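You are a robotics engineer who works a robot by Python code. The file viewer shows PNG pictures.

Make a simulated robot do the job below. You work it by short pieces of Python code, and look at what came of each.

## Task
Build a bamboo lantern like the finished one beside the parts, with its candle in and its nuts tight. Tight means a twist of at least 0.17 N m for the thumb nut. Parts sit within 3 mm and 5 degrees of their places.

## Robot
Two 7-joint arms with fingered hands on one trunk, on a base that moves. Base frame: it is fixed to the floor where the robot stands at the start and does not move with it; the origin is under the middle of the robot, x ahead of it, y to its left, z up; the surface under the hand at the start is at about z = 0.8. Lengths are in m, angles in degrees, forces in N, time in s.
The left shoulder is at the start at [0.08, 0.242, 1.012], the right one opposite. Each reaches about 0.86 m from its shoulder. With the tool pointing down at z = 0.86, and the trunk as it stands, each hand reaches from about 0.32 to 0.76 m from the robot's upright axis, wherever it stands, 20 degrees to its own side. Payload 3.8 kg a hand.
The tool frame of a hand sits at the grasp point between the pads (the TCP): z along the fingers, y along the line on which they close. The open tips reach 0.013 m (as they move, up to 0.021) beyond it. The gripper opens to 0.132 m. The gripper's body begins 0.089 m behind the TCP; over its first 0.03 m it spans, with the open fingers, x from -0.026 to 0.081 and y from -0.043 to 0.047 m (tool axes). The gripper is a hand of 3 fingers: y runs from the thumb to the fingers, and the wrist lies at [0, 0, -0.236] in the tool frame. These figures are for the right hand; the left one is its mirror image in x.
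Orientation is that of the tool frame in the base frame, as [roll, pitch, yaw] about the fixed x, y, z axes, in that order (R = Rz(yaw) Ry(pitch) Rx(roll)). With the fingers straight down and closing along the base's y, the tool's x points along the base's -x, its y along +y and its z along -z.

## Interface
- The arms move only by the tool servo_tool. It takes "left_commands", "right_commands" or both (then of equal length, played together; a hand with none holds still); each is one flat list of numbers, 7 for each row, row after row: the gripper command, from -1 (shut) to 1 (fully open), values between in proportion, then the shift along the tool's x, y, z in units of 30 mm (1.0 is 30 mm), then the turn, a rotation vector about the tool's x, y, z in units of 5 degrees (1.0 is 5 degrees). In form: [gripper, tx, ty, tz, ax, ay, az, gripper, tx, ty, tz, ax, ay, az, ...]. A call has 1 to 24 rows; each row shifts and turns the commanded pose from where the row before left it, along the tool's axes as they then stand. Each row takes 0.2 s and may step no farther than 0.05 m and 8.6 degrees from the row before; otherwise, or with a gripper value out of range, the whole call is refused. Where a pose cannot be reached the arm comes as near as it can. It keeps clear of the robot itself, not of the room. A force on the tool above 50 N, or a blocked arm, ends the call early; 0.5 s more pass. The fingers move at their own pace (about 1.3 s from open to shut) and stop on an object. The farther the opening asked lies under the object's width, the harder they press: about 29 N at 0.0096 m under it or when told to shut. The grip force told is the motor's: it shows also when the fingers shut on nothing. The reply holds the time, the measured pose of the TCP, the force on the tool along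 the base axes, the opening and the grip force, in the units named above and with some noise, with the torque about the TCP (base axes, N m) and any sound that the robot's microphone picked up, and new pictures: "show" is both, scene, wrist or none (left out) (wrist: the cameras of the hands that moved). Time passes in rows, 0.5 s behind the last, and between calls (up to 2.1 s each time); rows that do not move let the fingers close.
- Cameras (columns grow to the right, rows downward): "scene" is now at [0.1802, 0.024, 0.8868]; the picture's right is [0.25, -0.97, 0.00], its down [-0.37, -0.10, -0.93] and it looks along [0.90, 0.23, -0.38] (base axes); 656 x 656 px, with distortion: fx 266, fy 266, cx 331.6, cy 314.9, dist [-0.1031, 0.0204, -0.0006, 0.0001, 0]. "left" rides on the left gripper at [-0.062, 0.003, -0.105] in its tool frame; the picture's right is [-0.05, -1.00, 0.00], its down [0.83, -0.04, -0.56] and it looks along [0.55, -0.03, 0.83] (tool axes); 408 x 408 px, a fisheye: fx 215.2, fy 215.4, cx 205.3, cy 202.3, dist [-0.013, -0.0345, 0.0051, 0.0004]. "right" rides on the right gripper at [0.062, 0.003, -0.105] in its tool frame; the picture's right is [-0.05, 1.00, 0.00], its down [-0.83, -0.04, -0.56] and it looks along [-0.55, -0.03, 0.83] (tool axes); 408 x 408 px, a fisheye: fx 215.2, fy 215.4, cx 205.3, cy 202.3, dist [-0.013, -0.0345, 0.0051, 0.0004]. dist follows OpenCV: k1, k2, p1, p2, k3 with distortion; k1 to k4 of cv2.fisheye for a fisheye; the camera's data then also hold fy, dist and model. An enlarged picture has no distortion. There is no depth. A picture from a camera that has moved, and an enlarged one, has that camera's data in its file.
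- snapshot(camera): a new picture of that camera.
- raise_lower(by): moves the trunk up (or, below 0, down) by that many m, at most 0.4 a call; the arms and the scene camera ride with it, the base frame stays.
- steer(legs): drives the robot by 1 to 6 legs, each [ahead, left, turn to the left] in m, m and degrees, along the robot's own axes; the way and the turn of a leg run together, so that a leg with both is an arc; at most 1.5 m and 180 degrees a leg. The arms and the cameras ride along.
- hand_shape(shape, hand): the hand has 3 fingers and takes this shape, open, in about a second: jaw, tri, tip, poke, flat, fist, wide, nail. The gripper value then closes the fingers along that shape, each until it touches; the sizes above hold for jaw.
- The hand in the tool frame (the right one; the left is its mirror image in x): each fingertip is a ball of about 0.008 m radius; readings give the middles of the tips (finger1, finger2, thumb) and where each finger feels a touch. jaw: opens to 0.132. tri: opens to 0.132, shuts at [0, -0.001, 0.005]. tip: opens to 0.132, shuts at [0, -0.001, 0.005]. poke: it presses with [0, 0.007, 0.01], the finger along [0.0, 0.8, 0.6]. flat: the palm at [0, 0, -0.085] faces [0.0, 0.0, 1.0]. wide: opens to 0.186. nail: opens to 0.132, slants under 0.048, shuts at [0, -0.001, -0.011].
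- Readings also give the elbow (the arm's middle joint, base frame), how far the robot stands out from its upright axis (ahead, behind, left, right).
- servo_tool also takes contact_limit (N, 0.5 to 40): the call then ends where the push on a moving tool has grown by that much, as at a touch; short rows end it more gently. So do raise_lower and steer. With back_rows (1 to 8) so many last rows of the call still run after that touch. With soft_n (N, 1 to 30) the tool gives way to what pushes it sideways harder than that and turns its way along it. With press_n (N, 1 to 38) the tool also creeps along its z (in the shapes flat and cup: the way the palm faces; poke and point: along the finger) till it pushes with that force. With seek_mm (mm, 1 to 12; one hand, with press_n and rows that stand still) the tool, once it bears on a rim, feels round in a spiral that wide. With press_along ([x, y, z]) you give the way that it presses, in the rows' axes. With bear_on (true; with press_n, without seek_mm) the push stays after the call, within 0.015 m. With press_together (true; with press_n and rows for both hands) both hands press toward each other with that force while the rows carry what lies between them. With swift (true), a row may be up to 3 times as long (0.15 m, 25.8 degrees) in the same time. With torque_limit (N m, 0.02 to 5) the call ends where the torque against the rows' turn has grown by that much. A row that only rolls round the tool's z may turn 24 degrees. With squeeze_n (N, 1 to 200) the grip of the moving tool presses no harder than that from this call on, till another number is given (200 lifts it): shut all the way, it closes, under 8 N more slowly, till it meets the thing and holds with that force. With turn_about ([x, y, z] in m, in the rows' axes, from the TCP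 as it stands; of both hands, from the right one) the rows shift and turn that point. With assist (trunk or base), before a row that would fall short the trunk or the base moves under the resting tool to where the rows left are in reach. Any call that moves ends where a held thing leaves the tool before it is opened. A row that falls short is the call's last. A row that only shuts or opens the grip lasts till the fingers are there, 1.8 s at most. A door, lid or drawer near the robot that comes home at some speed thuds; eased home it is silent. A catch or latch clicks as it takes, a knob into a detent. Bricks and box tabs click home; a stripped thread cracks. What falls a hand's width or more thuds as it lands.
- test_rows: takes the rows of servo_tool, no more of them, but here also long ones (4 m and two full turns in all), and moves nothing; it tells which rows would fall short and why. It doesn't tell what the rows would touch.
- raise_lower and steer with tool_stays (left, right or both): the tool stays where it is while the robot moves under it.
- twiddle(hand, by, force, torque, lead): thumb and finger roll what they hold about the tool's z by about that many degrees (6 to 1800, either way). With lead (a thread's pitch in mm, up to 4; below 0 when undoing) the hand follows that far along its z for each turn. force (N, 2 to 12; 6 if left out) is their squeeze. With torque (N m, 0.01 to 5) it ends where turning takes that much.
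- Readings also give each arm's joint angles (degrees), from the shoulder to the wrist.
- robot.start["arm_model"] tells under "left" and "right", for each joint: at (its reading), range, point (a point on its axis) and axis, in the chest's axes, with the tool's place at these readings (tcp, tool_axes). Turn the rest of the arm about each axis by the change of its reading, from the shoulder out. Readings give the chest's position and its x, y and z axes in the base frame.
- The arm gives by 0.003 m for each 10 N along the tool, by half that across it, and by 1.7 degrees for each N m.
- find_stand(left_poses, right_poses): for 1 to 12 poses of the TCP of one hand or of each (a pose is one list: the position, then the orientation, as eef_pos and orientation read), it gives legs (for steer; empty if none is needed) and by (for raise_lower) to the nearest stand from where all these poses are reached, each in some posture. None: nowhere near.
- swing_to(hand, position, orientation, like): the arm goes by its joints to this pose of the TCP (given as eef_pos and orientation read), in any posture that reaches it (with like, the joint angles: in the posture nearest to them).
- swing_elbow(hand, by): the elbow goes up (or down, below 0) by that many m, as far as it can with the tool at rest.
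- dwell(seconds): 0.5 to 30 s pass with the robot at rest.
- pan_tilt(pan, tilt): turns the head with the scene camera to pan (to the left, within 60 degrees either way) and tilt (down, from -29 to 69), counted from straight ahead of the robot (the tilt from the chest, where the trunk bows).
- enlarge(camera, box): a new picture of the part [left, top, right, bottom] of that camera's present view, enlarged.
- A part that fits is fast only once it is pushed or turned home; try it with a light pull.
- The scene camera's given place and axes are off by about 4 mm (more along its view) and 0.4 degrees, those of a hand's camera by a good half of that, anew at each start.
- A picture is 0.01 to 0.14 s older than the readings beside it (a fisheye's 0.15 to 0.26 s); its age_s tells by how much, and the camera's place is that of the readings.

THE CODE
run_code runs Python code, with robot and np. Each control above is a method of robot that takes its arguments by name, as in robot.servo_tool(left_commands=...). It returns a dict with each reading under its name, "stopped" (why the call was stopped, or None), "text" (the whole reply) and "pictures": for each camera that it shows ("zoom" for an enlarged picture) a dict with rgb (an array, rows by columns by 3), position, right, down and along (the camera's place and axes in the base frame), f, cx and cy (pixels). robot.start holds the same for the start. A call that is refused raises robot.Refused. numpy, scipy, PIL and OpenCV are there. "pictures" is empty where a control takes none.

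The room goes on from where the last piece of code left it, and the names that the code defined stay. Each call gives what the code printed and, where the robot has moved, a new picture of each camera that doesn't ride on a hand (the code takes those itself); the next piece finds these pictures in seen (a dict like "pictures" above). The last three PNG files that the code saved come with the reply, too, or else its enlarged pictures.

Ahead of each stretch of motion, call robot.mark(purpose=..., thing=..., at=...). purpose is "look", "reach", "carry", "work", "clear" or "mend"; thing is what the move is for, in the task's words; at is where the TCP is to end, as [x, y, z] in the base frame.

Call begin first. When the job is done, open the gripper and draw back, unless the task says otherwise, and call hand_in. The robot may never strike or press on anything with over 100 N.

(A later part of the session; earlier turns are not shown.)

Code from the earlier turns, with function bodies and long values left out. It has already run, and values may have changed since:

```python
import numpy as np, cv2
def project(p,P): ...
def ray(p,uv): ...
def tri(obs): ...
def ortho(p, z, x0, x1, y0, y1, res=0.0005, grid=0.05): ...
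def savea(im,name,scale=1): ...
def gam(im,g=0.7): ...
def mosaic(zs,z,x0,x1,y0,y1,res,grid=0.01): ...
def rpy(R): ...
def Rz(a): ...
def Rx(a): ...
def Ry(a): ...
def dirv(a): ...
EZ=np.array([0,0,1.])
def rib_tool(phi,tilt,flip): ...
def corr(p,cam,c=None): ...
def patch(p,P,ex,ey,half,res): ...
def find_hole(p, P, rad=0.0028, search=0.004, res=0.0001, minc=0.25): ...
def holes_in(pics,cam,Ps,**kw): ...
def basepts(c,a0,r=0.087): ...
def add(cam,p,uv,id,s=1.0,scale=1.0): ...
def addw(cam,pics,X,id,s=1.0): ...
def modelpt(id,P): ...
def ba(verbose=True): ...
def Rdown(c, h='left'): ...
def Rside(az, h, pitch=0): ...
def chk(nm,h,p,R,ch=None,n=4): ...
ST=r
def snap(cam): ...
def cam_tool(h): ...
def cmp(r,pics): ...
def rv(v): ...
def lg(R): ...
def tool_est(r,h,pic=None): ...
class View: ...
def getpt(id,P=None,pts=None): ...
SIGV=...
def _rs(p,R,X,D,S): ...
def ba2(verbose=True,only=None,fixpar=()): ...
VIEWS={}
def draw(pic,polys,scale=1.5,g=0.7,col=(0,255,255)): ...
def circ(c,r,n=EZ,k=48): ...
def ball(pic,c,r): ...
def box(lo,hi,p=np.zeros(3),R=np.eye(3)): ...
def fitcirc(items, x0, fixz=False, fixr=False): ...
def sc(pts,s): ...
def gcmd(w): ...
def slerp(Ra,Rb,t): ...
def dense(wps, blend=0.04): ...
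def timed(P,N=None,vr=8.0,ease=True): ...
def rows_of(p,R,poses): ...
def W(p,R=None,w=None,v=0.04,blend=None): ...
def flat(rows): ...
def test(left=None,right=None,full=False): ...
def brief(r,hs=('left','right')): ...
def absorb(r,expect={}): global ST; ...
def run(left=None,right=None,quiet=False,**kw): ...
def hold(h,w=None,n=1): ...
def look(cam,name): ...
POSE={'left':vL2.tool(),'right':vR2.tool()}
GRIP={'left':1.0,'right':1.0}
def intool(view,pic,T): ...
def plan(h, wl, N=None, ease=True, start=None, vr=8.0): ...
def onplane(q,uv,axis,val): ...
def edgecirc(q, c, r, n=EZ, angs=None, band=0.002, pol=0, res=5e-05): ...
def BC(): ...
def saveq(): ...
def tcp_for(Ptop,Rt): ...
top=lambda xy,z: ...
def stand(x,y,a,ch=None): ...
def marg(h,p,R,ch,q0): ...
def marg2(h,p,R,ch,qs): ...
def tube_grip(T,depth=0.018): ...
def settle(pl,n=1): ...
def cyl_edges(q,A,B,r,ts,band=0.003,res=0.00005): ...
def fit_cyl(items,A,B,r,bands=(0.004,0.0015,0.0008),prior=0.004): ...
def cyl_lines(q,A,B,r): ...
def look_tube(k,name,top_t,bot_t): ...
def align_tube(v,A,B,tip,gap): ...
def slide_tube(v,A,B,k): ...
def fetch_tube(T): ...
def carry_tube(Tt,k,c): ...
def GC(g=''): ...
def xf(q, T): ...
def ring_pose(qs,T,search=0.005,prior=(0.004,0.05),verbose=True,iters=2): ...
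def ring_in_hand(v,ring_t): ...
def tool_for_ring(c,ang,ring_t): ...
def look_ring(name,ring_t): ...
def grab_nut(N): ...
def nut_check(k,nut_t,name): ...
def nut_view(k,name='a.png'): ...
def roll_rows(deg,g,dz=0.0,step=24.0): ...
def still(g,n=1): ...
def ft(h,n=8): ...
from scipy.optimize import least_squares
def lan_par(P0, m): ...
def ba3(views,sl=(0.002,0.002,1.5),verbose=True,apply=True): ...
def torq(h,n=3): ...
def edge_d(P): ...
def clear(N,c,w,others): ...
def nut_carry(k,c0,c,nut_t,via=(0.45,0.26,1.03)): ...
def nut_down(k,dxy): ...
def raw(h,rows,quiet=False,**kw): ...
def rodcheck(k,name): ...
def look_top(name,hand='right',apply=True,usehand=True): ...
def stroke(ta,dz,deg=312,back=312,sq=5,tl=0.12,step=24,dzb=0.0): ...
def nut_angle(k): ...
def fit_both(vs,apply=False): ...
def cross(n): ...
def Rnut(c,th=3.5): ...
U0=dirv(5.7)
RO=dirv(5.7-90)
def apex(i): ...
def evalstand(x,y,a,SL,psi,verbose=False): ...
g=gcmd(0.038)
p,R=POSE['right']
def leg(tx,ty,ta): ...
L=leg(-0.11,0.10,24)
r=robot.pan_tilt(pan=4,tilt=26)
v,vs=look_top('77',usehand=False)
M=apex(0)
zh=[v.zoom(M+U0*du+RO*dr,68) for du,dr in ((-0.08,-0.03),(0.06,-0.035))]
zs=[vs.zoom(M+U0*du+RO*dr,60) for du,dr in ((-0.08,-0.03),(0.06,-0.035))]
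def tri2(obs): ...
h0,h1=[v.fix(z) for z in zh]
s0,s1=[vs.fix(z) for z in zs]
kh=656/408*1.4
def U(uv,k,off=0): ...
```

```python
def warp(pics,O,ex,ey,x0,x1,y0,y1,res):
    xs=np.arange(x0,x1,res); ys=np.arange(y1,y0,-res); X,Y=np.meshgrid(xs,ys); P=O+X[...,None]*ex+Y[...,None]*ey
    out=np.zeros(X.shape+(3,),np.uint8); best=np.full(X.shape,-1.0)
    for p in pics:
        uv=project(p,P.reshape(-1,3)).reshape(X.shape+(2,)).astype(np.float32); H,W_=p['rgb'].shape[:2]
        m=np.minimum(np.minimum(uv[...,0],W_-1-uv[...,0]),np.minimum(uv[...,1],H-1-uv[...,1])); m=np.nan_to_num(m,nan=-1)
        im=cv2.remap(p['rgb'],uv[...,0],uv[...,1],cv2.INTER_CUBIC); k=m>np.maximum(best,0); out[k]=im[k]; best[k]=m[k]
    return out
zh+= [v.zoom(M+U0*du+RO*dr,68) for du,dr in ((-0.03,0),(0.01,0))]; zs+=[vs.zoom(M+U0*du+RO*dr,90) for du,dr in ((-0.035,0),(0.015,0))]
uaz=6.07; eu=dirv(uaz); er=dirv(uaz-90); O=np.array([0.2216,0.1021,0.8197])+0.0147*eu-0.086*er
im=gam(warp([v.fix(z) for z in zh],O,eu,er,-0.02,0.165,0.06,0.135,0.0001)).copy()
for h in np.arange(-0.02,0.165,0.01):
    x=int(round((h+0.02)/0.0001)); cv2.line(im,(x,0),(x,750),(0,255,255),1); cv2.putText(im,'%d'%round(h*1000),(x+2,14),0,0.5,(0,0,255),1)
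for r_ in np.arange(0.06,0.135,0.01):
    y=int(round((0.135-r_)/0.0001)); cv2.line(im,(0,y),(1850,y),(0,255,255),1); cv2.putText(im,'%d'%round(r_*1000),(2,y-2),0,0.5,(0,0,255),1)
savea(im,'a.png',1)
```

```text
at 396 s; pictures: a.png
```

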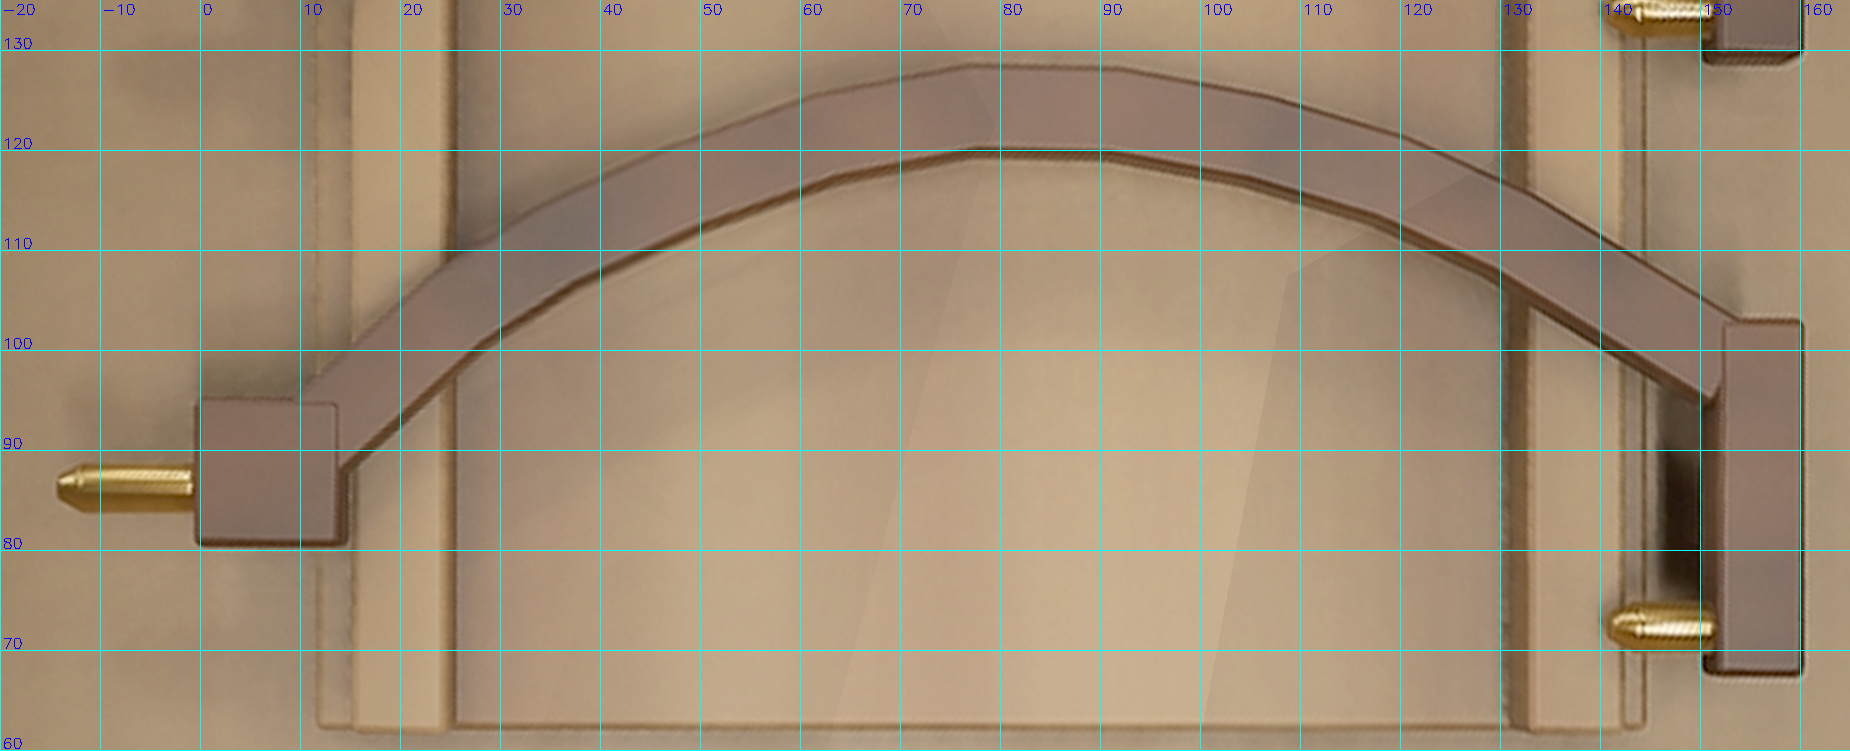

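```python
RIBSRC='''
import scipy.ndimage as ndi
OUT_=np.array([(9.0,94.5),(25,108.8),(37,115.8),(48,120.5),(61,125.1),(77,128.4),(91.5,128.1),(107,125.2),(120,121.4),(133,115.6),(154,102.6)])/1000
INN_=np.array([(13.5,87.8),(28,100.8),(38,107.0),(50,112.2),(63.5,117.4),(77.5,120.2),(91,119.9),(104.5,117.4),(117.5,113.5),(129.5,108.1),(151,95.3)])/1000
def rib_model(tb=0.005,tk=0.0055,pr=0.00225):
    # rib frame: x=r, y=h, z=n ; convex prisms (polygon in r,h ; thickness) and pins
    pri=[(np.array([(0.0808,0),(0.0948,0),(0.0948,0.014),(0.0808,0.014)]),tk),(np.array([(0.0678,0.1524),(0.1028,0.1524),(0.1028,0.1604),(0.0678,0.1604)]),tk)]
    for i in range(len(OUT_)-1): pri.append((np.array([INN_[i][::-1],OUT_[i][::-1],OUT_[i+1][::-1],INN_[i+1][::-1]]),tb))
    pins=[(0.086,0.0,-0.0117,-0.0146),(0.072,0.1524,0.1449,0.1420)]
    hulls=[np.array([(x,y,s*t/2) for x,y in pg for s in (-1,1)]) for pg,t in pri]; E=[]
    for j,(pg,t) in enumerate(pri):
        for i in range(4):
            a,b=pg[i],pg[(i+1)%4]; L=np.linalg.norm(b-a)
            if j>=2 and i in (0,2): continue
            n=max(2,int(L/0.002))
            for s in (-1,1):
                for u in (np.arange(n)+0.5)/n: E.append((*(a+(b-a)*(0.1+0.8*u if j<2 else u)),s*t/2,*((b-a)/L),0,0))
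            if j<2:
                for u in (-0.2,0,0.2): E.append((*a,u*t,0,0,1,0))
    an=np.radians(np.arange(0,360,15))
    for r_,h0,h1,h2 in pins: hulls.append(np.array([(r_+q*np.cos(a),h,q*np.sin(a)) for h,q in ((h0,pr),(h1,pr),(h2,0.001)) for a in an]))
    return dict(hulls=hulls,E=np.array(E,float),pins=pins,pr=pr,pri=pri)
RM=rib_model()
FT=np.array([0.086,-0.0146,0]); TT=np.array([0.072,0.142,0])
def rib_samples(T,cam):
    p,R=T; c=R.T@(cam-p); E=[RM['E']]
    for r_,h0,h1,h2 in RM['pins']:
        d=np.array([r_-c[0],0,-c[2]]); d/=np.linalg.norm(d); s_=np.array([-d[2],0,d[0]])
        for s in (-1,1):
            for h in np.linspace(h0-0.001,h1+0.0005,7): E.append([[*(np.array([r_,h,0])+s*RM['pr']*s_),0,1,0,1]])
            a=np.array([r_,h1,0])+s*RM['pr']*s_; b=np.array([r_,h2,0])+s*0.001*s_
            for u in (0.35,0.7): E.append([[*(a+(b-a)*u),*((b-a)/np.linalg.norm(b-a)),1]])
        sg=np.sign(c[1]-h2)
        for u in (-0.3,0.3): E.append([[*(np.array([r_,h2,0])+sg*0.0009*d+u*0.001*s_),*s_,1]])
    return np.vstack(E)
def rib_mask(q,T):
    p,R=T; H,W_=q['rgb'].shape[:2]; m=np.zeros((H,W_),np.uint8)
    for hl in RM['hulls']:
        X=p+hl@R.T
        if ((X-q['position'])@np.array(q['along'])).min()<0.01: continue
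        uv=project(q,X)
        if not np.all(np.isfinite(uv)) or np.abs(uv).max()>20000: continue
        cv2.fillConvexPoly(m,cv2.convexHull(np.round(uv*16).astype(np.int32)),1,8,4)
    return m
def occluded(cam,X,occ):
    o=np.zeros(len(X),bool)
    if occ is None or not len(occ): return o
    D=X-cam; L=np.linalg.norm(D,axis=1); D=D/L[:,None]
    for s in occ:
        t=D@(s[:3]-cam); d2=np.sum((s[:3]-cam)**2)-t**2; o|=(d2<s[3]**2)&(t>0)&(t<L+s[3]*0.7)
    return o
def rib_sil(q,T,occ=None):
    p,R=T; cam=np.array(q['position']); S=rib_samples(T,cam); X=p+S[:,:3]@R.T; H,W_=q['rgb'].shape[:2]
    ok=((X-cam)@np.array(q['along'])>0.02)&~occluded(cam,X,occ); S=S[ok]; X=X[ok]
    if not len(S): return None
    uv=project(q,X); t=project(q,X+0.0003*S[:,3:6]@R.T)-uv; tl=np.linalg.norm(t,axis=1); t/=np.maximum(tl,1e-9)[:,None]; n=np.c_[-t[:,1],t[:,0]]
    ppm=q['f']/np.linalg.norm(X-cam,axis=1)/1000
    ok=(uv[:,0]>8)&(uv[:,0]<W_-9)&(uv[:,1]>8)&(uv[:,1]<H-9)&(tl>0.3*0.2*ppm); S,X,uv,n,t,ppm=S[ok],X[ok],uv[ok],n[ok],t[ok],ppm[ok]
    if not len(S): return None
    m=rib_mask(q,T); at=lambda w:m[np.clip(np.round(w[:,1]).astype(int),0,H-1),np.clip(np.round(w[:,0]).astype(int),0,W_-1)]
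    a=at(uv+1.8*n)|at(uv+4*n); b=at(uv-1.8*n)|at(uv-4*n); ok=a!=b; n=np.where((a==1)[:,None],-n,n)
    return (S[ok],uv[ok],n[ok],t[ok],ppm[ok]) if ok.any() else None
def lab_of(z):
    if '_lab' not in z:
        L=cv2.cvtColor(cv2.GaussianBlur(z['rgb'],(0,0),0.9),cv2.COLOR_RGB2LAB).astype(np.float32); z['_lab']=np.dstack([40*np.log(L[...,0]+12),1.3*(L[...,1]-128),1.0*(L[...,2]-128)])
    return z['_lab']
def rib_edges(v,T,search,occ=None):
    out=[]; seen_=set()
    for z in v.zs[::-1]:
        if not z.get('rib'): continue
        q=v.fix(z); s=rib_sil(q,T,occ)
        if s is None: continue
        S,uv,n,t,ppm=s; L=lab_of(z); K=int(np.ceil(search*1000*ppm.max()))+4; ds=np.arange(-K,K+1.0); H,W_=L.shape[:2]
        pr=0
        for w in (-2,0,2):
            P=uv[:,None]+ds[None,:,None]*n[:,None]+w*t[:,None]; P=P.astype(np.float32); pr=pr+cv2.remap(L,P[...,0],P[...,1],cv2.INTER_LINEAR,borderMode=cv2.BORDER_REPLICATE)/3
        G=np.linalg.norm(pr[:,2:]-pr[:,:-2],axis=2); G=np.pad(G,((0,0),(1,1)))
        ins=np.roll(pr,3,1); gate=np.where(S[:,6:7]>0,ins[...,2]>8,(ins[...,1]>1.5)&(ins[...,2]>0)&(ins[...,2]<3.2*ins[...,1]+8))
        sp=search*1000*ppm[:,None]; sc_=np.minimum(G,14)**0.7*G**0.1*gate*np.exp(-0.5*(ds[None]/(0.7*sp+1))**2)*(np.abs(ds)[None]<=sp+1.5)
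        sc_*=(G>=np.roll(G,1,1))&(G>=np.roll(G,-1,1)); j=np.clip(sc_.argmax(1),1,2*K-1); I=np.arange(len(j)); g=G[I,j]
        den=G[I,j-1]-2*g+G[I,j+1]; d=ds[j]+np.where(den<-1e-6,0.5*(G[I,j-1]-G[I,j+1])/np.minimum(den,-1e-6),0)
        Rc=np.stack([z['right'],z['down'],z['along']],1); Rv=v.fix(v.pic); Rq=np.stack([q['right'],q['down'],q['along']],1); pc,Rcam=v.pose(v.d)
        for i in np.where((sc_[I,j]>0)&(g>2.5))[0]:
            key=tuple(np.round(S[i,:3]*2e4).astype(int))
            if key in seen_: continue
            seen_.add(key); e=uv[i]+d[i]*n[i]; f=lambda w:np.array([(w[0]-q['cx'])/q['f'],(w[1]-q['cy'])/q['f'],1.0])
            m=np.cross(f(e),f(e+10*t[i])); m/=np.linalg.norm(m)
            out.append((S[i,:3],Rcam.T@Rq@m,min(1,g[i]/8)*(1.5 if S[i,6] else 1)))
    return out
def Tadd(T,x,c=np.array([0.1,0.1,0])):
    p,R=T; R2=R@rv(x[3:]); return (p+R@c+R@x[:3]-R2@c,R2)
def Tdiff(Ta,Tb,c=np.array([0.087,0.156,0])):
    return np.r_[Ta[1].T@((Tb[0]+Tb[1]@c)-(Ta[0]+Ta[1]@c)),lg(Ta[1].T@Tb[1])]
def Tin(tool,T): return (tool[1].T@(T[0]-tool[0]),tool[1].T@T[1])
def Tout(tool,T): return (tool[0]+tool[1]@T[0],tool[1]@T[1])
def fit_rib(views,T,prior=None,searches=(0.004,0.002,0.001,0.0007),occ=None,free=True,verbose=True):
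    # prior: (view or None, pose (in its tool frame or world), six sigmas about the grip point)
    for se in searches:
        ed=[rib_edges(v,T,se,occ) for v in views]; A=[(np.array([e[0] for e in E]).reshape(-1,3),np.array([e[1] for e in E]).reshape(-1,3),np.array([e[2] for e in E])) for E in ed]
        HO=[(np.array([getpt(o[0]) for o in v.obs]).reshape(-1,3),np.array([o[1] for o in v.obs]).reshape(-1,3),np.array([o[2] for o in v.obs])) for v in views]
        cs=max(0.00025,se*0.3)
        def res(x,raw=False):
            Tn=Tadd(T,x[:6]); out=[]; rr=[]
            for i,v in enumerate(views):
                d=x[6+6*i:12+6*i] if free else v.d; p,R=v.pose(d); S,m,w=A[i]
                e=np.sum(((Tn[0]+S@Tn[1].T-p)@R)*m,1); rr.append(e); out.append(w*np.sign(e)*cs*np.sqrt(np.log1p((e/cs)**2))/0.0004)
                if free:
                    out.append(d/(np.array(SIGV[v.cam])*getattr(v,'loose',1))); P,u,s=HO[i]
                    if len(P):
                        X=(P-p)@R; X/=np.linalg.norm(X,axis=1)[:,None]; e=((X-u)/s[:,None]).ravel(); out.append(np.sign(e)*2*np.sqrt(np.log1p((e/2)**2)))
            if prior is not None:
                pv,Tp,sg=prior; Tw=Tp if pv is None else Tout(pv.tool(x[6+6*views.index(pv):12+6*views.index(pv)] if free else pv.d),Tp); out.append(Tdiff(Tw,Tn)/np.array(sg))
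            else: out.append(x[:6]/np.array([0.02]*3+[0.2]*3))
            return rr if raw else np.concatenate(out)
        x0=np.r_[np.zeros(6),np.concatenate([v.d for v in views])] if free else np.zeros(6)
        f=least_squares(res,x0,x_scale=np.tile([1e-3]*3+[5e-3]*3,len(x0)//6),max_nfev=25)
        rr=res(f.x,True); T=Tadd(T,f.x[:6])
        if free:
            for i,v in enumerate(views): v.d=f.x[6+6*i:12+6*i]
    C=np.linalg.inv(f.jac.T@f.jac)[:6,:6]; sd=[]
    for P in (FT,TT):
        a=P-np.array([0.1,0.1,0]); J=np.c_[np.eye(3),-np.array([[0,-a[2],a[1]],[a[2],0,-a[0]],[-a[1],a[0],0]])]; sd.append((np.sqrt(np.diag(J@C@J.T))*1000).round(2).tolist())
    if verbose: print('rib fit',[(v.cam,len(e),int((np.abs(e)<0.0003).sum()),round(float(np.median(np.abs(e)))*1000,2) if len(e) else None,len(v.obs),(v.d[:3]*1000).round(1).tolist(),np.degrees(v.d[3:]).round(2).tolist()) for v,e in zip(views,rr)],'sd foot,top',sd)
    return T
def rib_zoom(v,T,P,size):
    z=v.zoom(T[0]+T[1]@np.array(P,float),size); z['rib']=True; return z
def rib_draw(v,z,T,S=440,extra=(),occ=None):
    q=v.fix(z); im=gam(z['rgb']); k=S/im.shape[0]; im=cv2.resize(im,(S,S),interpolation=cv2.INTER_AREA if k<1 else cv2.INTER_CUBIC); s=rib_sil(q,T,occ)
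    if s is not None:
        for u in s[1]: cv2.circle(im,tuple(np.round(((u+0.5)*k-0.5)*16).astype(int).tolist()),14,(0,255,255),-1,cv2.LINE_AA,4)
    for pl in extra:
        u=project(q,np.array(pl).reshape(-1,3))
        if np.all(np.isfinite(u)) and np.abs(u).max()<5000: cv2.polylines(im,[np.round(((u+0.5)*k-0.5)*16).astype(np.int32)],False,(0,255,0),1,cv2.LINE_AA,4)
    return im
'''
exec(RIBSRC)
for z in zh+zs: z['rib']=True
T0=(O-0.0027*EZ,np.stack([er,eu,EZ],1)); v.loose=1.0
for tb,tk in ((0.005,0.0055),(0.0045,0.005),(0.005,0.005),(0.0055,0.006),(0.005,0.006)):
    RM=rib_model(tb,tk); v.d=np.zeros(6); T=fit_rib([v,vs],T0,searches=(0.001,0.0007)); print(tb,tk,(T[0]+T[1]@FT).round(4),(T[0]+T[1]@TT).round(4),rpy(T[1]).round(2))
RM=rib_model(); T=fit_rib([v,vs],T0)
savea(np.vstack([np.hstack([rib_draw(v,z,T) for z in zh]),np.hstack([rib_draw(vs,z,T) for z in zs])]),'a.png',1)
```

```text
rib fit [('right', 288, 166, 0.25, 0, [-0.4, 0.4, 0.3], [-0.0, 0.0, -0.05]), ('scene', 236, 196, 0.21, 20, [0.1, -0.1, 0.1], [0.01, 0.01, 0.01])] sd foot,top [[0.25, 0.36, 0.63], [0.18, 0.35, 0.36]]
0.005 0.0055 [0.2211 0.1025 0.8175] [0.3753 0.133  0.8173] [ -0.09   0.08 -83.93]
rib fit [('right', 306, 177, 0.25, 0, [-0.5, 0.4, 0.2], [0.0, 0.01, -0.04]), ('scene', 233, 118, 0.3, 20, [0.0, -0.1, 0.1], [0.01, 0.01, 0.01])] sd foot,top [[0.25, 0.37, 0.66], [0.19, 0.36, 0.38]]
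0.0045 0.005 [0.2209 0.1025 0.8177] [0.3751 0.1331 0.8179] [ -0.03   0.82 -83.91]
rib fit [('right', 282, 165, 0.22, 0, [-0.4, 0.3, 0.4], [-0.0, 0.0, -0.04]), ('scene', 235, 171, 0.22, 20, [0.0, -0.1, 0.1], [0.01, 0.01, 0.01])] sd foot,top [[0.25, 0.37, 0.65], [0.18, 0.36, 0.37]]
0.005 0.005 [0.2212 0.1024 0.8173] [0.3754 0.133  0.8175] [  0.07   0.29 -83.9 ]
rib fit [('right', 277, 159, 0.23, 0, [-0.2, 0.3, 0.3], [-0.0, -0.0, -0.04]), ('scene', 232, 211, 0.1, 20, [0.0, -0.0, 0.1], [0.01, 0.01, 0.01])] sd foot,top [[0.24, 0.36, 0.61], [0.18, 0.35, 0.36]]
0.0055 0.006 [0.2214 0.1024 0.8171] [0.3757 0.1328 0.8169] [ -0.05  -0.12 -83.93]
rib fit [('right', 290, 157, 0.27, 0, [-0.3, 0.4, 0.3], [-0.0, 0.0, -0.05]), ('scene', 233, 196, 0.18, 20, [0.1, -0.1, 0.1], [0.01, 0.01, 0.01])] sd foot,top [[0.24, 0.37, 0.62], [0.19, 0.36, 0.37]]
0.005 0.006 [0.2211 0.1025 0.8176] [0.3754 0.1329 0.8172] [ -0.14   0.05 -83.95]
rib fit [('right', 285, 144, 0.3, 0, [-0.4, 0.7, -0.4], [0.01, 0.02, -0.05]), ('scene', 232, 187, 0.2, 20, [0.0, -0.1, 0.1], [0.01, 0.01, 0.01])] sd foot,top [[0.25, 0.37, 0.63], [0.19, 0.36, 0.37]]
at 396 s; pictures: a.png
```

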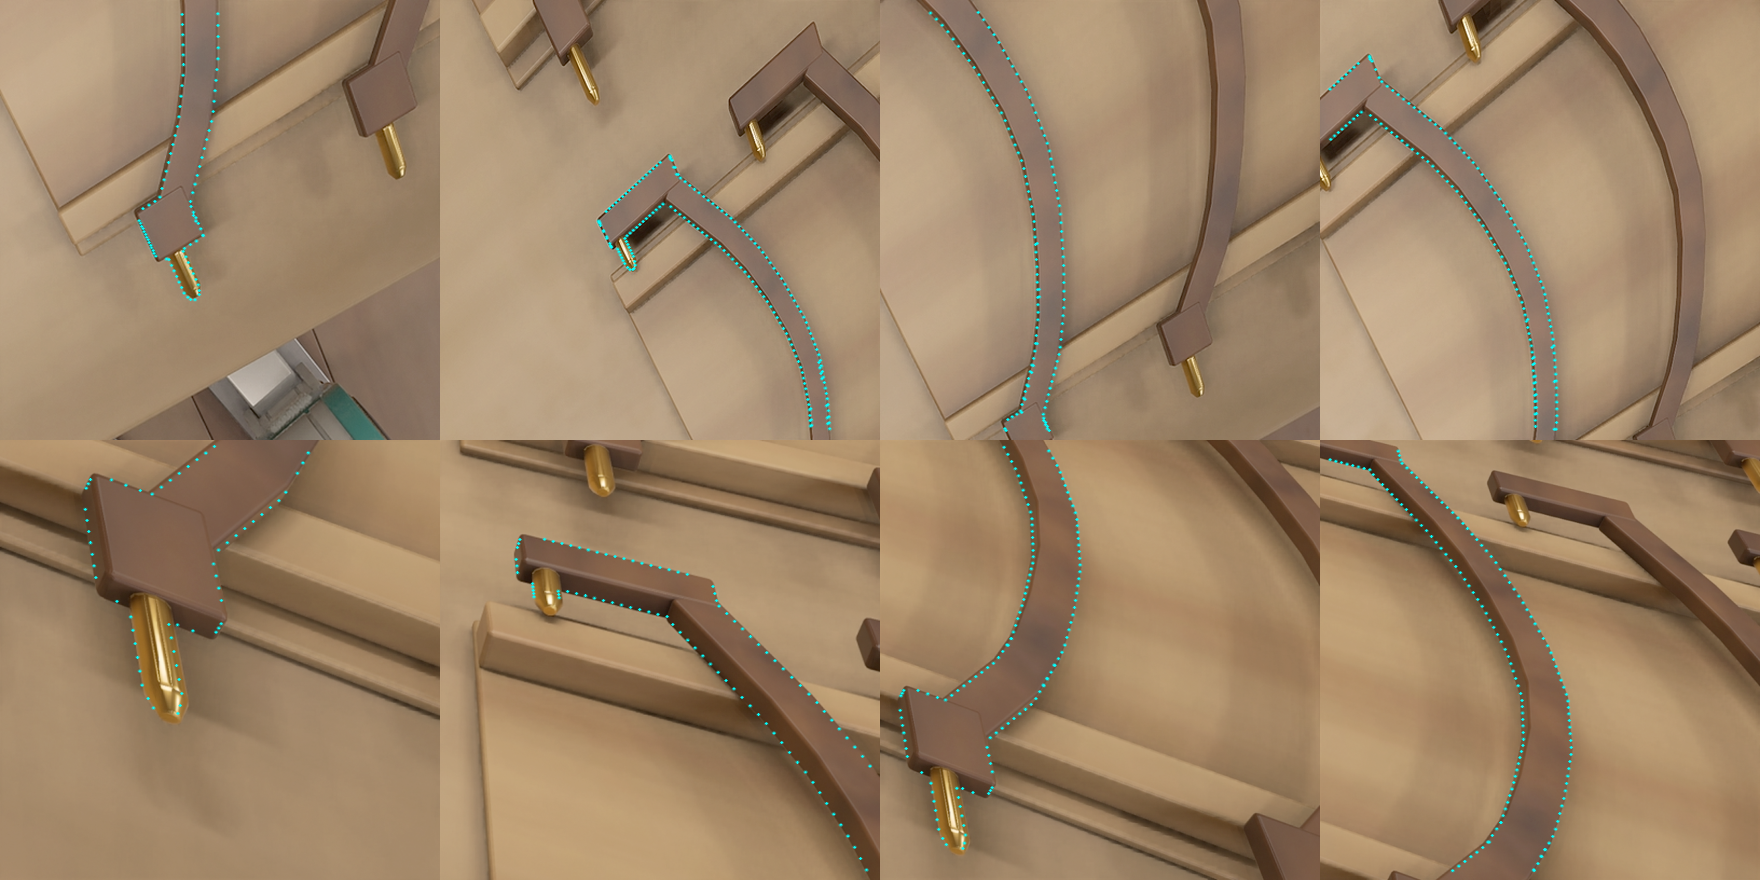

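```python
for tb,tk in ((0.0055,0.006),(0.006,0.006),(0.006,0.0065),(0.0065,0.0065)):
    RM=rib_model(tb,tk); v.d=np.zeros(6); T=fit_rib([v,vs],T0,searches=(0.001,0.0006)); print(tb,tk,(T[0]+T[1]@FT).round(4),(T[0]+T[1]@TT).round(4),rpy(T[1]).round(2))
RM=rib_model(0.0058,0.006); v.d=np.zeros(6); T=fit_rib([v,vs],T0,searches=(0.001,0.0006))
def crop(vv,z,P,half,S=600):
    im=rib_draw(vv,z,T,S=z['rgb'].shape[0]*3); u=(project(vv.fix(z),T[0]+T[1]@P)+0.5)*3; u=u.ravel().astype(int); 
    im=cv2.copyMakeBorder(im,half,half,half,half,cv2.BORDER_CONSTANT); return cv2.resize(im[u[1]:u[1]+2*half,u[0]:u[0]+2*half],(S,S),interpolation=cv2.INTER_AREA)
savea(np.hstack([crop(v,zh[0],np.array([0.088,0.003,0]),220,450),crop(v,zh[1],np.array([0.085,0.152,0]),220,450),crop(vs,zs[0],np.array([0.088,0.0,0]),620,450),crop(vs,zs[1],np.array([0.085,0.152,0]),560,450)]),'a.png',1)
```

```text
rib fit [('right', 278, 162, 0.23, 0, [-0.2, 0.3, 0.3], [-0.0, -0.0, -0.04]), ('scene', 229, 210, 0.1, 20, [0.0, -0.0, 0.1], [0.01, 0.01, 0.01])] sd foot,top [[0.24, 0.36, 0.61], [0.19, 0.35, 0.37]]
0.0055 0.006 [0.2215 0.1024 0.817 ] [0.3757 0.1328 0.8169] [ -0.04  -0.11 -83.93]
rib fit [('right', 265, 148, 0.25, 0, [-0.0, 0.2, 0.2], [-0.0, -0.01, -0.03]), ('scene', 232, 214, 0.09, 20, [0.0, -0.0, 0.1], [0.01, 0.01, 0.01])] sd foot,top [[0.24, 0.36, 0.61], [0.18, 0.35, 0.36]]
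0.006 0.006 [0.2217 0.1023 0.8167] [0.3759 0.1328 0.8167] [  0.01  -0.14 -83.92]
rib fit [('right', 267, 152, 0.24, 0, [0.1, 0.2, 0.3], [-0.0, -0.01, -0.02]), ('scene', 229, 212, 0.12, 20, [0.0, -0.0, 0.1], [0.01, 0.01, 0.0])] sd foot,top [[0.24, 0.37, 0.62], [0.2, 0.36, 0.39]]
0.006 0.0065 [0.2218 0.1022 0.8166] [0.376  0.1327 0.8166] [  0.03  -0.17 -83.92]
rib fit [('right', 263, 127, 0.31, 0, [-0.0, 0.3, -0.2], [0.0, -0.0, -0.03]), ('scene', 229, 173, 0.14, 20, [0.0, -0.0, 0.1], [0.01, 0.01, 0.01])] sd foot,top [[0.24, 0.36, 0.61], [0.19, 0.36, 0.38]]
0.0065 0.0065 [0.2215 0.1024 0.8172] [0.3757 0.1328 0.8168] [ -0.15   0.13 -83.97]
rib fit [('right', 268, 149, 0.23, 0, [-0.1, 0.2, 0.3], [-0.0, -0.01, -0.03]), ('scene', 230, 214, 0.09, 20, [0.0, -0.0, 0.1], [0.01, 0.01, 0.01])] sd foot,top [[0.24, 0.36, 0.61], [0.18, 0.35, 0.36]]
at 396 s; pictures: a.png
```

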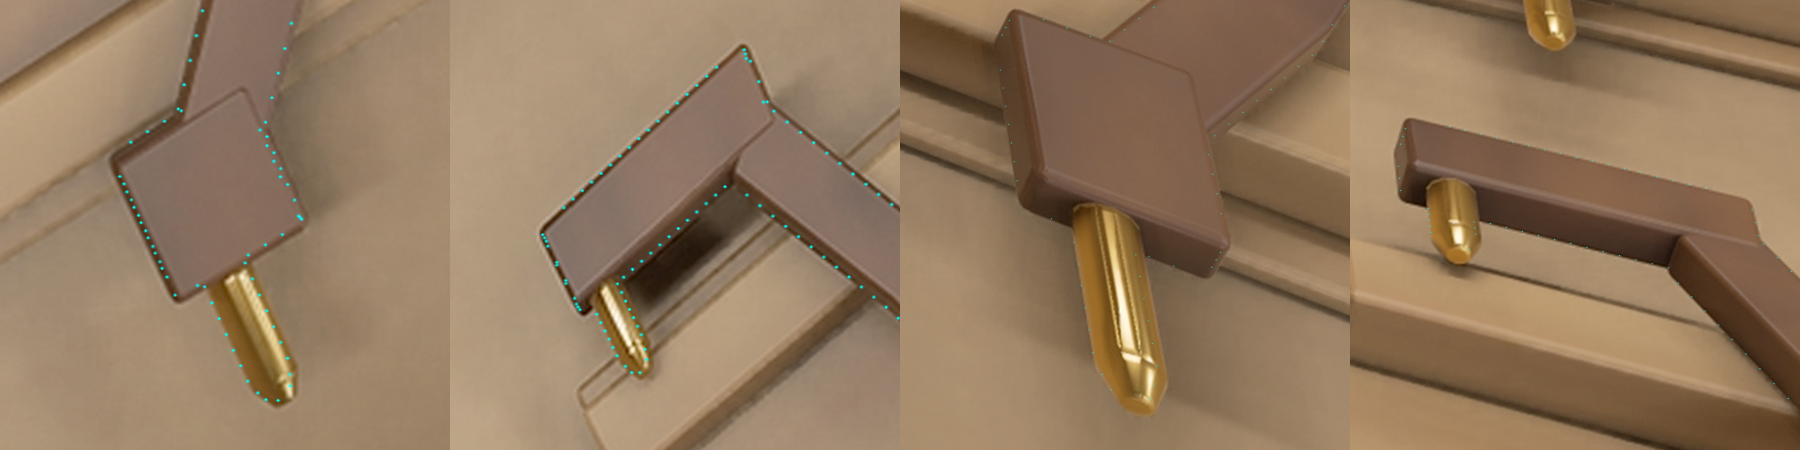

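```python
RIBSRC=RIBSRC.replace('[(0.0808,0),(0.0948,0),(0.0948,0.014),(0.0808,0.014)]','[(0.0806,-0.0002),(0.095,-0.0002),(0.095,0.014),(0.0806,0.014)]').replace('def rib_model(tb=0.005,tk=0.0055,pr=0.00225)','def rib_model(tb=0.0058,tk=0.006,pr=0.00235)').replace('(0.086,0.0,-0.0117,-0.0146)','(0.0861,0.0,-0.0118,-0.0147)')
exec(RIBSRC); v.d=np.zeros(6); TL0=fit_rib([v,vs],T0,searches=(0.001,0.0006))
TL0=(np.array([TL0[0][0],TL0[0][1],0.8168]),np.stack([dirv(-83.93),dirv(6.07),EZ],1)); print(TL0[0])
def lying(i): return (TL0[0]+(i%6)*0.0618*dirv(-83.93)+(i//6)*0.197*dirv(6.07),TL0[1])
GA=np.array([0.1238,0.084,0.0045])   # right TCP in the rib frame
RA=np.array([[0,1,0],[1,0,0],[0,0,-1.0]])  # right tool axes in the rib frame (x=h, y=r, z=-n)
GL=np.array([0.0875,0.1612,0.0])    # left TCP in the rib frame
RL=np.array([[-1,0,0],[0,0,-1],[0,-1,0.0]])  # x=-r, y=-n, z=-h
print(np.linalg.det(RA),np.linalg.det(RL))
def hand_occ(h,tool,r=None):
    r=r or ST; p,R=tool; o=[]
    for t,s in zip(r[h+'_fingertips'],(1,1,-1)):
        t=np.array(t); ch=[t,t+[0,s*0.017,-0.019],t+[0,s*0.027,-0.052],np.array([t[0],s*0.024,-0.092])]
        for a,b,ra in zip(ch[:-1],ch[1:],(0.0105,0.012,0.013)):
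            for u in np.linspace(0,1,5): o.append(np.r_[p+R@(a+(b-a)*u),ra])
    for z in (-0.11,-0.135,-0.16,-0.19,-0.22):
        for y in (-0.018,0.018): o.append(np.r_[p+R@np.array([0,y,z]),0.03])
    return np.array(o)
def up_pose(P,az): return (np.array(P,float),np.stack([dirv(az),EZ,np.cross(dirv(az),EZ)],1))
print(up_pose([0,0,0],-25)[1]@RL-Rdown(-25,'left'), up_pose([0,0,0],-25)[1]@RA-Rside(65,'right'))
Ti=lying(0); pg=Ti[0]+Ti[1]@GA; Rg=Ti[1]@RA; p,R=POSE['right']
pl=settle(plan('right',[W(pg+[-0.012,0.012,0.075],Rg,w=0.030,blend=0.04),W(pg+0.022*EZ,v=0.02)]),3)
robot.mark(purpose='reach',thing='rib',at=list(pg))
if test(right=pl): r=run(right=pl)
def see_lying(i,name='a.png'):
    v=look('right','RL'); Ti=lying(i); zs=[rib_zoom(v,Ti,P,s) for P,s in (((0.10,0.02,0),80),((0.12,0.075,0),120),((0.105,0.135,0),140))]
    occ=hand_occ('right',v.tool()); T=fit_rib([v],Ti,prior=(None,Ti,[0.003,0.003,0.0005,0.003,0.003,0.02]),occ=occ,free=False)
    print('vs nominal',(Tdiff(Ti,T,GA)[:3]*1000).round(1),np.degrees(Tdiff(Ti,T)[3:]).round(2))
    if name: savea(np.hstack([rib_draw(v,z,T,400,occ=occ) for z in zs]),name,1)
    pt,Rt=v.tool(); return T,(T[0]+T[1]@GA)-pt
Tl,dl=see_lying(0); print(dl)
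```

```text
rib fit [('right', 270, 146, 0.24, 0, [-0.1, 0.1, 0.0], [0.0, -0.0, -0.01]), ('scene', 231, 206, 0.08, 20, [0.0, -0.0, 0.1], [0.01, 0.01, 0.0])] sd foot,top [[0.24, 0.36, 0.6], [0.19, 0.36, 0.37]]
[0.227  0.1895 0.8168]
1.0 1.0
[[0. 0. 0.]
 [0. 0. 0.]
 [0. 0. 0.]] [[0. 0. 0.]
 [0. 0. 0.]
 [0. 0. 0.]]
rows 12 | every row is in reach
t 398.0 stopped: None
  right [0.3241 0.0751 0.8435] [180.    0.    5.8] F [1.0, 0.0, -0.2] T [0.0, 0.01, -0.02] w 0.03 f 0.1 q [67.2, 62.4, -68.1, 117.3, -104.1, 82.5, -2.5]
  > left_mean force: [-0.38, 0.16, 0.0]
  > right_mean force: [-0.32, -0.34, -0.18]
  > right joints allow a turn about the tool's z of: [190.0, -170.0]
rib fit [('right', 264, 202, 0.13, 0, [0.0, 0.0, 0.0], [0.0, 0.0, 0.0])] sd foot,top [[0.09, 0.07, 0.18], [0.09, 0.06, 0.22]]
vs nominal [ 0.5  0.1 -0.2] [-0.17 -0.08  0.07]
[-0.0013  0.0003 -0.022 ]
at 398 s; pictures: scene, a.png
```

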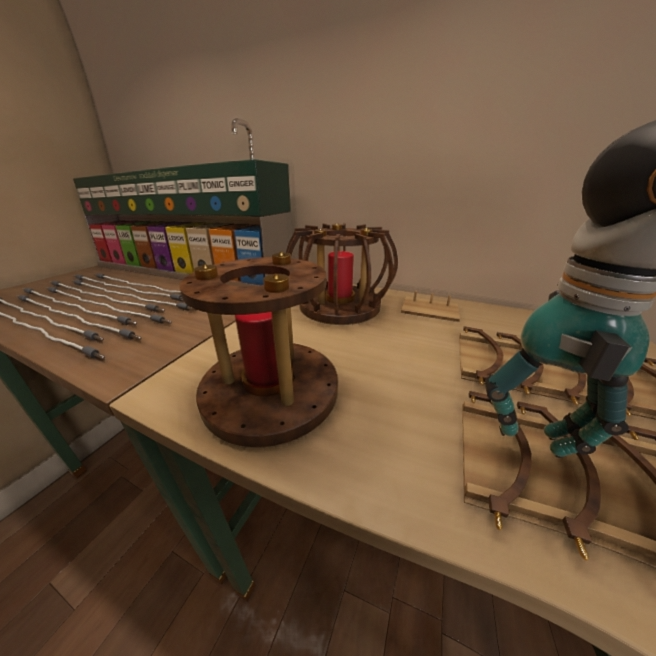

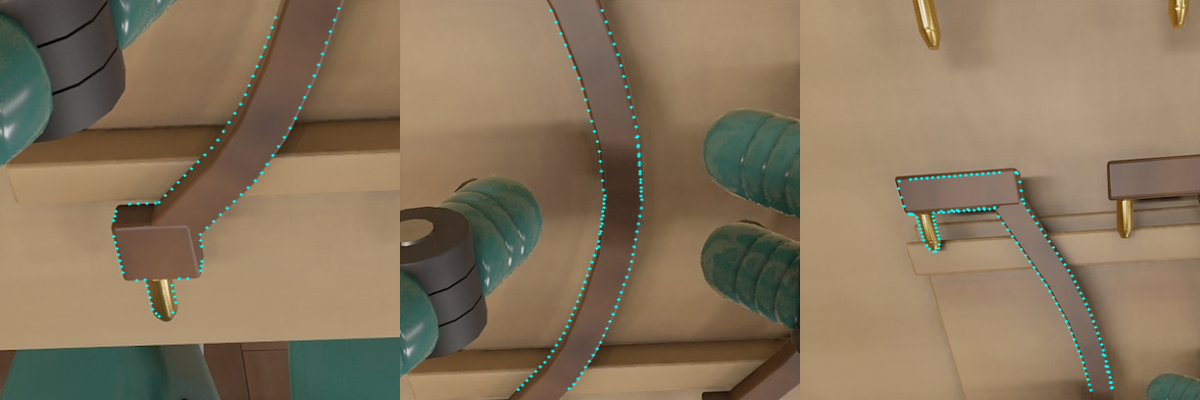

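```python
def down_rows(h,dl,R2,g,fr=(0.25,0.55,0.82,0.96,1,1)):
    p,R=POSE[h]; out=[]
    for f in fr:
        q=p+dl*f; q[:2]=p[:2]+dl[:2]*min(1,f*2.2); out.append((q,R2,g))
    return out
r=run(right=down_rows('right',dl,Tl[1]@RA,GRIP['right']),contact_limit=3)
r=raw('right',still(-1.0,4),squeeze_n=10); print(r['right_fingertips'])
def see_inright(Tw,name='a.png'):
    v=look('right','RH'); zs=[rib_zoom(v,Tw,P,s) for P,s in (((0.10,0.02,0),80),((0.12,0.075,0),120),((0.10,0.14,0),160))]
    occ=hand_occ('right',v.tool()); T=fit_rib([v],Tw,prior=(None,Tw,[0.003,0.003,0.001,0.02,0.05,0.05]),occ=occ,free=False)
    Ti=Tin(v.tool(),T); print('TCP in rib frame - nominal',((Ti[1].T@(-Ti[0])-GA)*1000).round(1),'rot',np.degrees(lg(RA@Ti[1])).round(2))
    if name: savea(np.hstack([rib_draw(v,z,T,400,occ=occ) for z in zs]),name,1)
    return T,Ti
Tw,TiR=see_inright(Tl)
```

```text
t 399.5 stopped: None
  right [0.3232 0.0753 0.8213] [180.    0.1   6.2] F [-1.0, -0.1, 0.5] T [-0.01, 0.0, 0.02] w 0.03 f 0.0 q [65.2, 61.1, -69.4, 115.8, -106.8, 80.7, -3.3]
  > right joints allow a turn about the tool's z of: [180.0, -170.0]
t 401.7 stopped: None
  right [0.3233 0.0752 0.8212] [180.    0.1   6.3] F [-0.7, -1.1, -0.4] T [-0.02, -0.04, -0.01] w 0.0052 f 9.3 q [65.2, 61.1, -69.4, 115.9, -106.8, 80.7, -3.3]
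  > left_mean force: [-0.02, -0.13, -0.18]
  > right_mean force: [0.14, 0.14, 0.0]
  > right_touch: [[0.0103, 0.0031, 0.0047], [-0.0112, 0.0038, 0.0044], [0.0013, -0.0043, 0.0036]]
  > right joints allow a turn about the tool's z of: [180.0, -170.0]
[[0.0121, 0.0093, 0.0048], [-0.0118, 0.0097, 0.0047], [-0.0007, -0.0111, 0.0034]]
rib fit [('right', 251, 167, 0.17, 0, [0.0, 0.0, 0.0], [0.0, 0.0, 0.0])] sd foot,top [[0.12, 0.11, 0.25], [0.14, 0.1, 0.31]]
TCP in rib frame - nominal [-0.2 -1.2 -2.7] rot [-1.25  0.54  0.92]
at 402 s; pictures: scene, a.png
```

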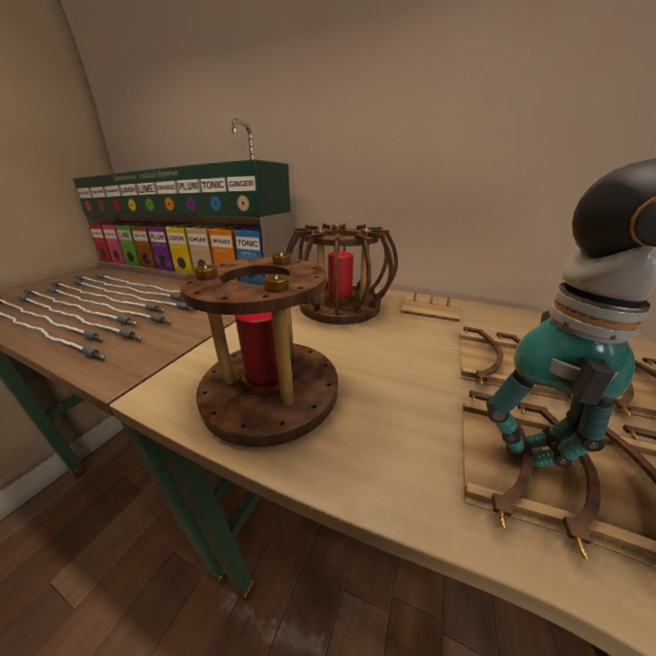

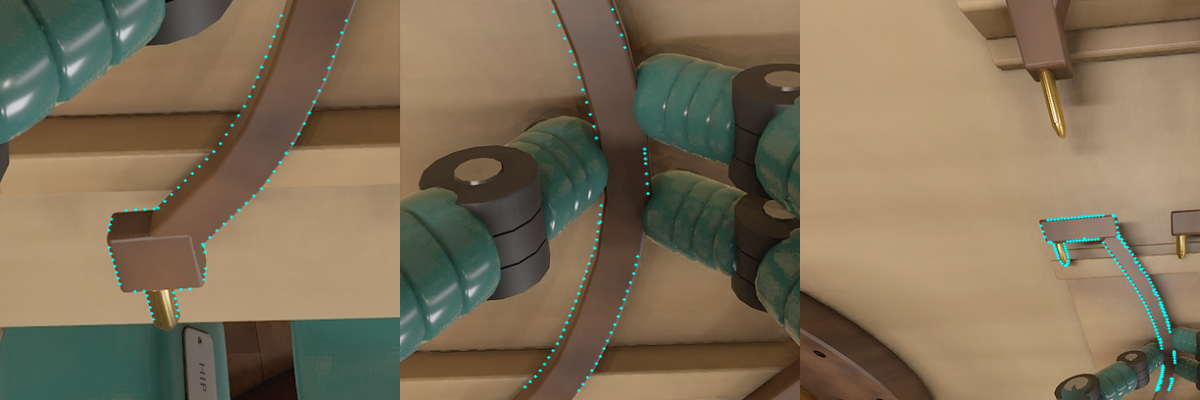

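```python
v=VIEWS['RH']; vs=look('scene','SH'); zs2=[rib_zoom(vs,Tl,P,s) for P,s in (((0.10,0.02,0),90),((0.10,0.13,0),90))]
occ=hand_occ('right',v.tool())
T=fit_rib([v,vs],Tl,occ=occ,searches=(0.003,0.0015,0.0008)); Ti=Tin(v.tool(),T); print('TCP in rib frame - nominal',((Ti[1].T@(-Ti[0])-GA)*1000).round(1),'rot',np.degrees(lg(RA@Ti[1])).round(2))
savea(np.hstack([rib_draw(v,z,T,450,occ=occ) for z in v.zs[:2]]+[rib_draw(vs,z,T,450,occ=occ) for z in zs2]),'a.png',1)
# signed residuals by part
for vv in (v,vs):
    E=rib_edges(vv,T,0.001,occ); p,R=vv.pose(vv.d); S=np.array([e[0] for e in E]); m=np.array([e[1] for e in E]); e=np.sum(((T[0]+S@T[1].T-p)@R)*m,1)
    rmid=np.interp(S[:,1],(OUT_[:,0]+INN_[:,0])/2,(OUT_[:,1]+INN_[:,1])/2)
    for lo,hi in ((-0.02,0),(0,0.014),(0.014,0.05),(0.05,0.11),(0.11,0.14),(0.152,0.17)):
        print(vv.cam,lo,[ (int(k.sum()),round(float(np.median(e[k]))*1000,2)) if k.any() else None for k in ((S[:,1]>=lo)&(S[:,1]<hi)&(S[:,0]<(rmid if lo>0.01 and hi<0.15 else 0.0865)),(S[:,1]>=lo)&(S[:,1]<hi)&(S[:,0]>=(rmid if lo>0.01 and hi<0.15 else 0.0865)))])
```

```text
rib fit [('right', 250, 181, 0.15, 0, [0.2, 0.0, -0.2], [-0.0, -0.0, -0.06]), ('scene', 132, 102, 0.14, 0, [-0.4, -0.0, 0.5], [-0.0, 0.0, 0.06])] sd foot,top [[0.6, 0.59, 0.64], [0.6, 0.59, 0.62]]
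TCP in rib frame - nominal [-0.3 -0.  -1.9] rot [-0.74  1.75  0.5 ]
right -0.02 [(7, -0.13), (9, -0.01)]
right 0 [(7, 0.08), (4, -0.19)]
right 0.014 [(27, -0.07), (19, -0.12)]
right 0.05 [(35, -0.08), (20, -0.46)]
right 0.11 [(15, -0.04), (26, 0.17)]
right 0.152 [(24, -0.02), (23, 0.04)]
scene -0.02 [(10, -0.32), (12, 0.13)]
scene 0 [(7, 0.38), (5, -0.38)]
scene 0.014 [(28, -0.16), (19, -0.33)]
scene 0.05 [(12, -0.02), (16, -0.21)]
scene 0.11 [None, (4, 0.06)]
scene 0.152 [(21, 0.02), (10, 0.07)]
at 402 s; pictures: a.png
```

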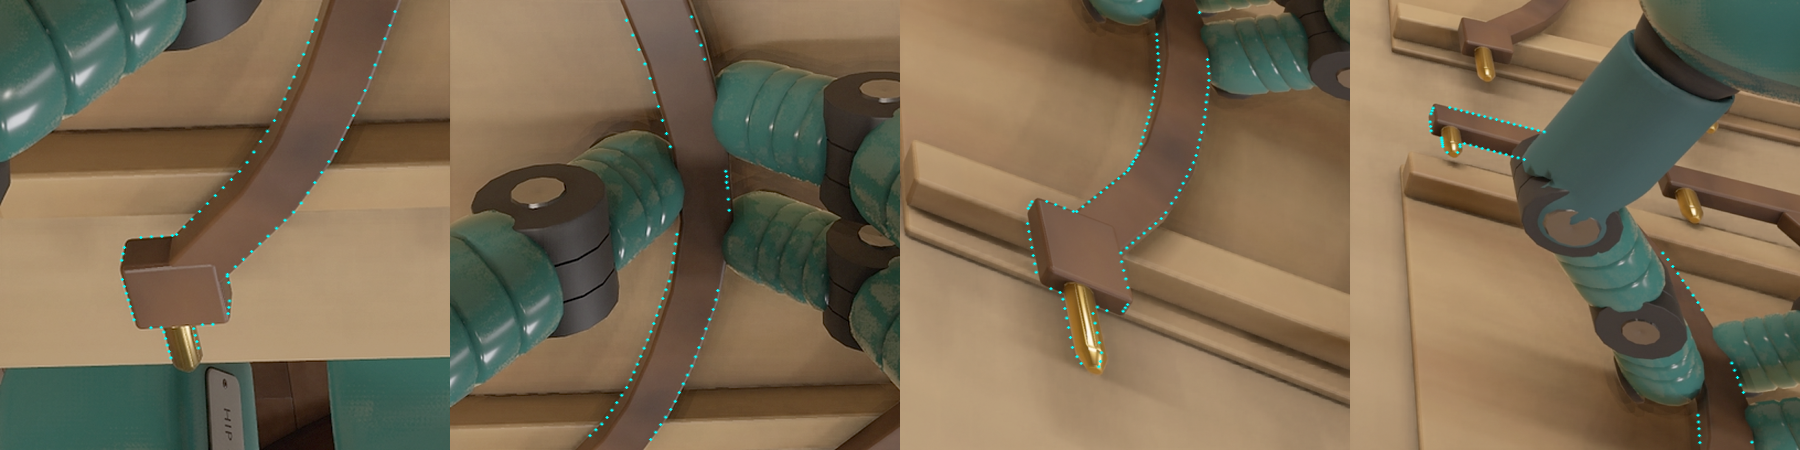

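```python
for a in (0,4,8):
    v.d=np.zeros(6); vs.d=np.zeros(6)
    T2=fit_rib([v,vs],Tadd(Tl,np.r_[0,0,0,0,np.radians(a),0],c=np.array([0.124,0.084,0])),occ=occ,searches=(0.003,0.002,0.002,0.0015,0.001,0.0007)); Ti=Tin(v.tool(),T2); print(a,'TCP in rib frame - nominal',((Ti[1].T@(-Ti[0])-GA)*1000).round(1),'rot',np.degrees(lg(RA@Ti[1])).round(2))
savea(np.hstack([rib_draw(v,z,T2,450,occ=occ) for z in v.zs[:2]]+[rib_draw(vs,z,T2,450,occ=occ) for z in zs2]),'a.png',1)
```

```text
rib fit [('right', 256, 167, 0.18, 0, [0.2, -0.1, -0.3], [0.0, -0.01, -0.05]), ('scene', 149, 135, 0.08, 0, [-0.4, 0.1, 0.6], [-0.01, 0.0, 0.05])] sd foot,top [[0.59, 0.59, 0.64], [0.6, 0.59, 0.61]]
0 TCP in rib frame - nominal [-0.4 -0.4 -1.9] rot [-0.81  1.86  0.61]
rib fit [('right', 262, 167, 0.2, 0, [0.1, -0.0, -0.3], [0.0, -0.01, -0.04]), ('scene', 150, 136, 0.08, 0, [-0.3, 0.1, 0.6], [-0.01, 0.0, 0.04])] sd foot,top [[0.59, 0.59, 0.64], [0.6, 0.59, 0.61]]
4 TCP in rib frame - nominal [-0.4 -0.5 -1.9] rot [-0.82  1.9   0.61]
rib fit [('right', 254, 177, 0.2, 0, [0.1, -0.0, -0.3], [0.01, -0.01, -0.04]), ('scene', 151, 134, 0.09, 0, [-0.2, 0.1, 0.6], [-0.01, 0.0, 0.04])] sd foot,top [[0.59, 0.59, 0.64], [0.6, 0.59, 0.61]]
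8 TCP in rib frame - nominal [-0.4 -0.6 -2.1] rot [-0.83  1.71  0.63]
at 402 s; pictures: a.png
```

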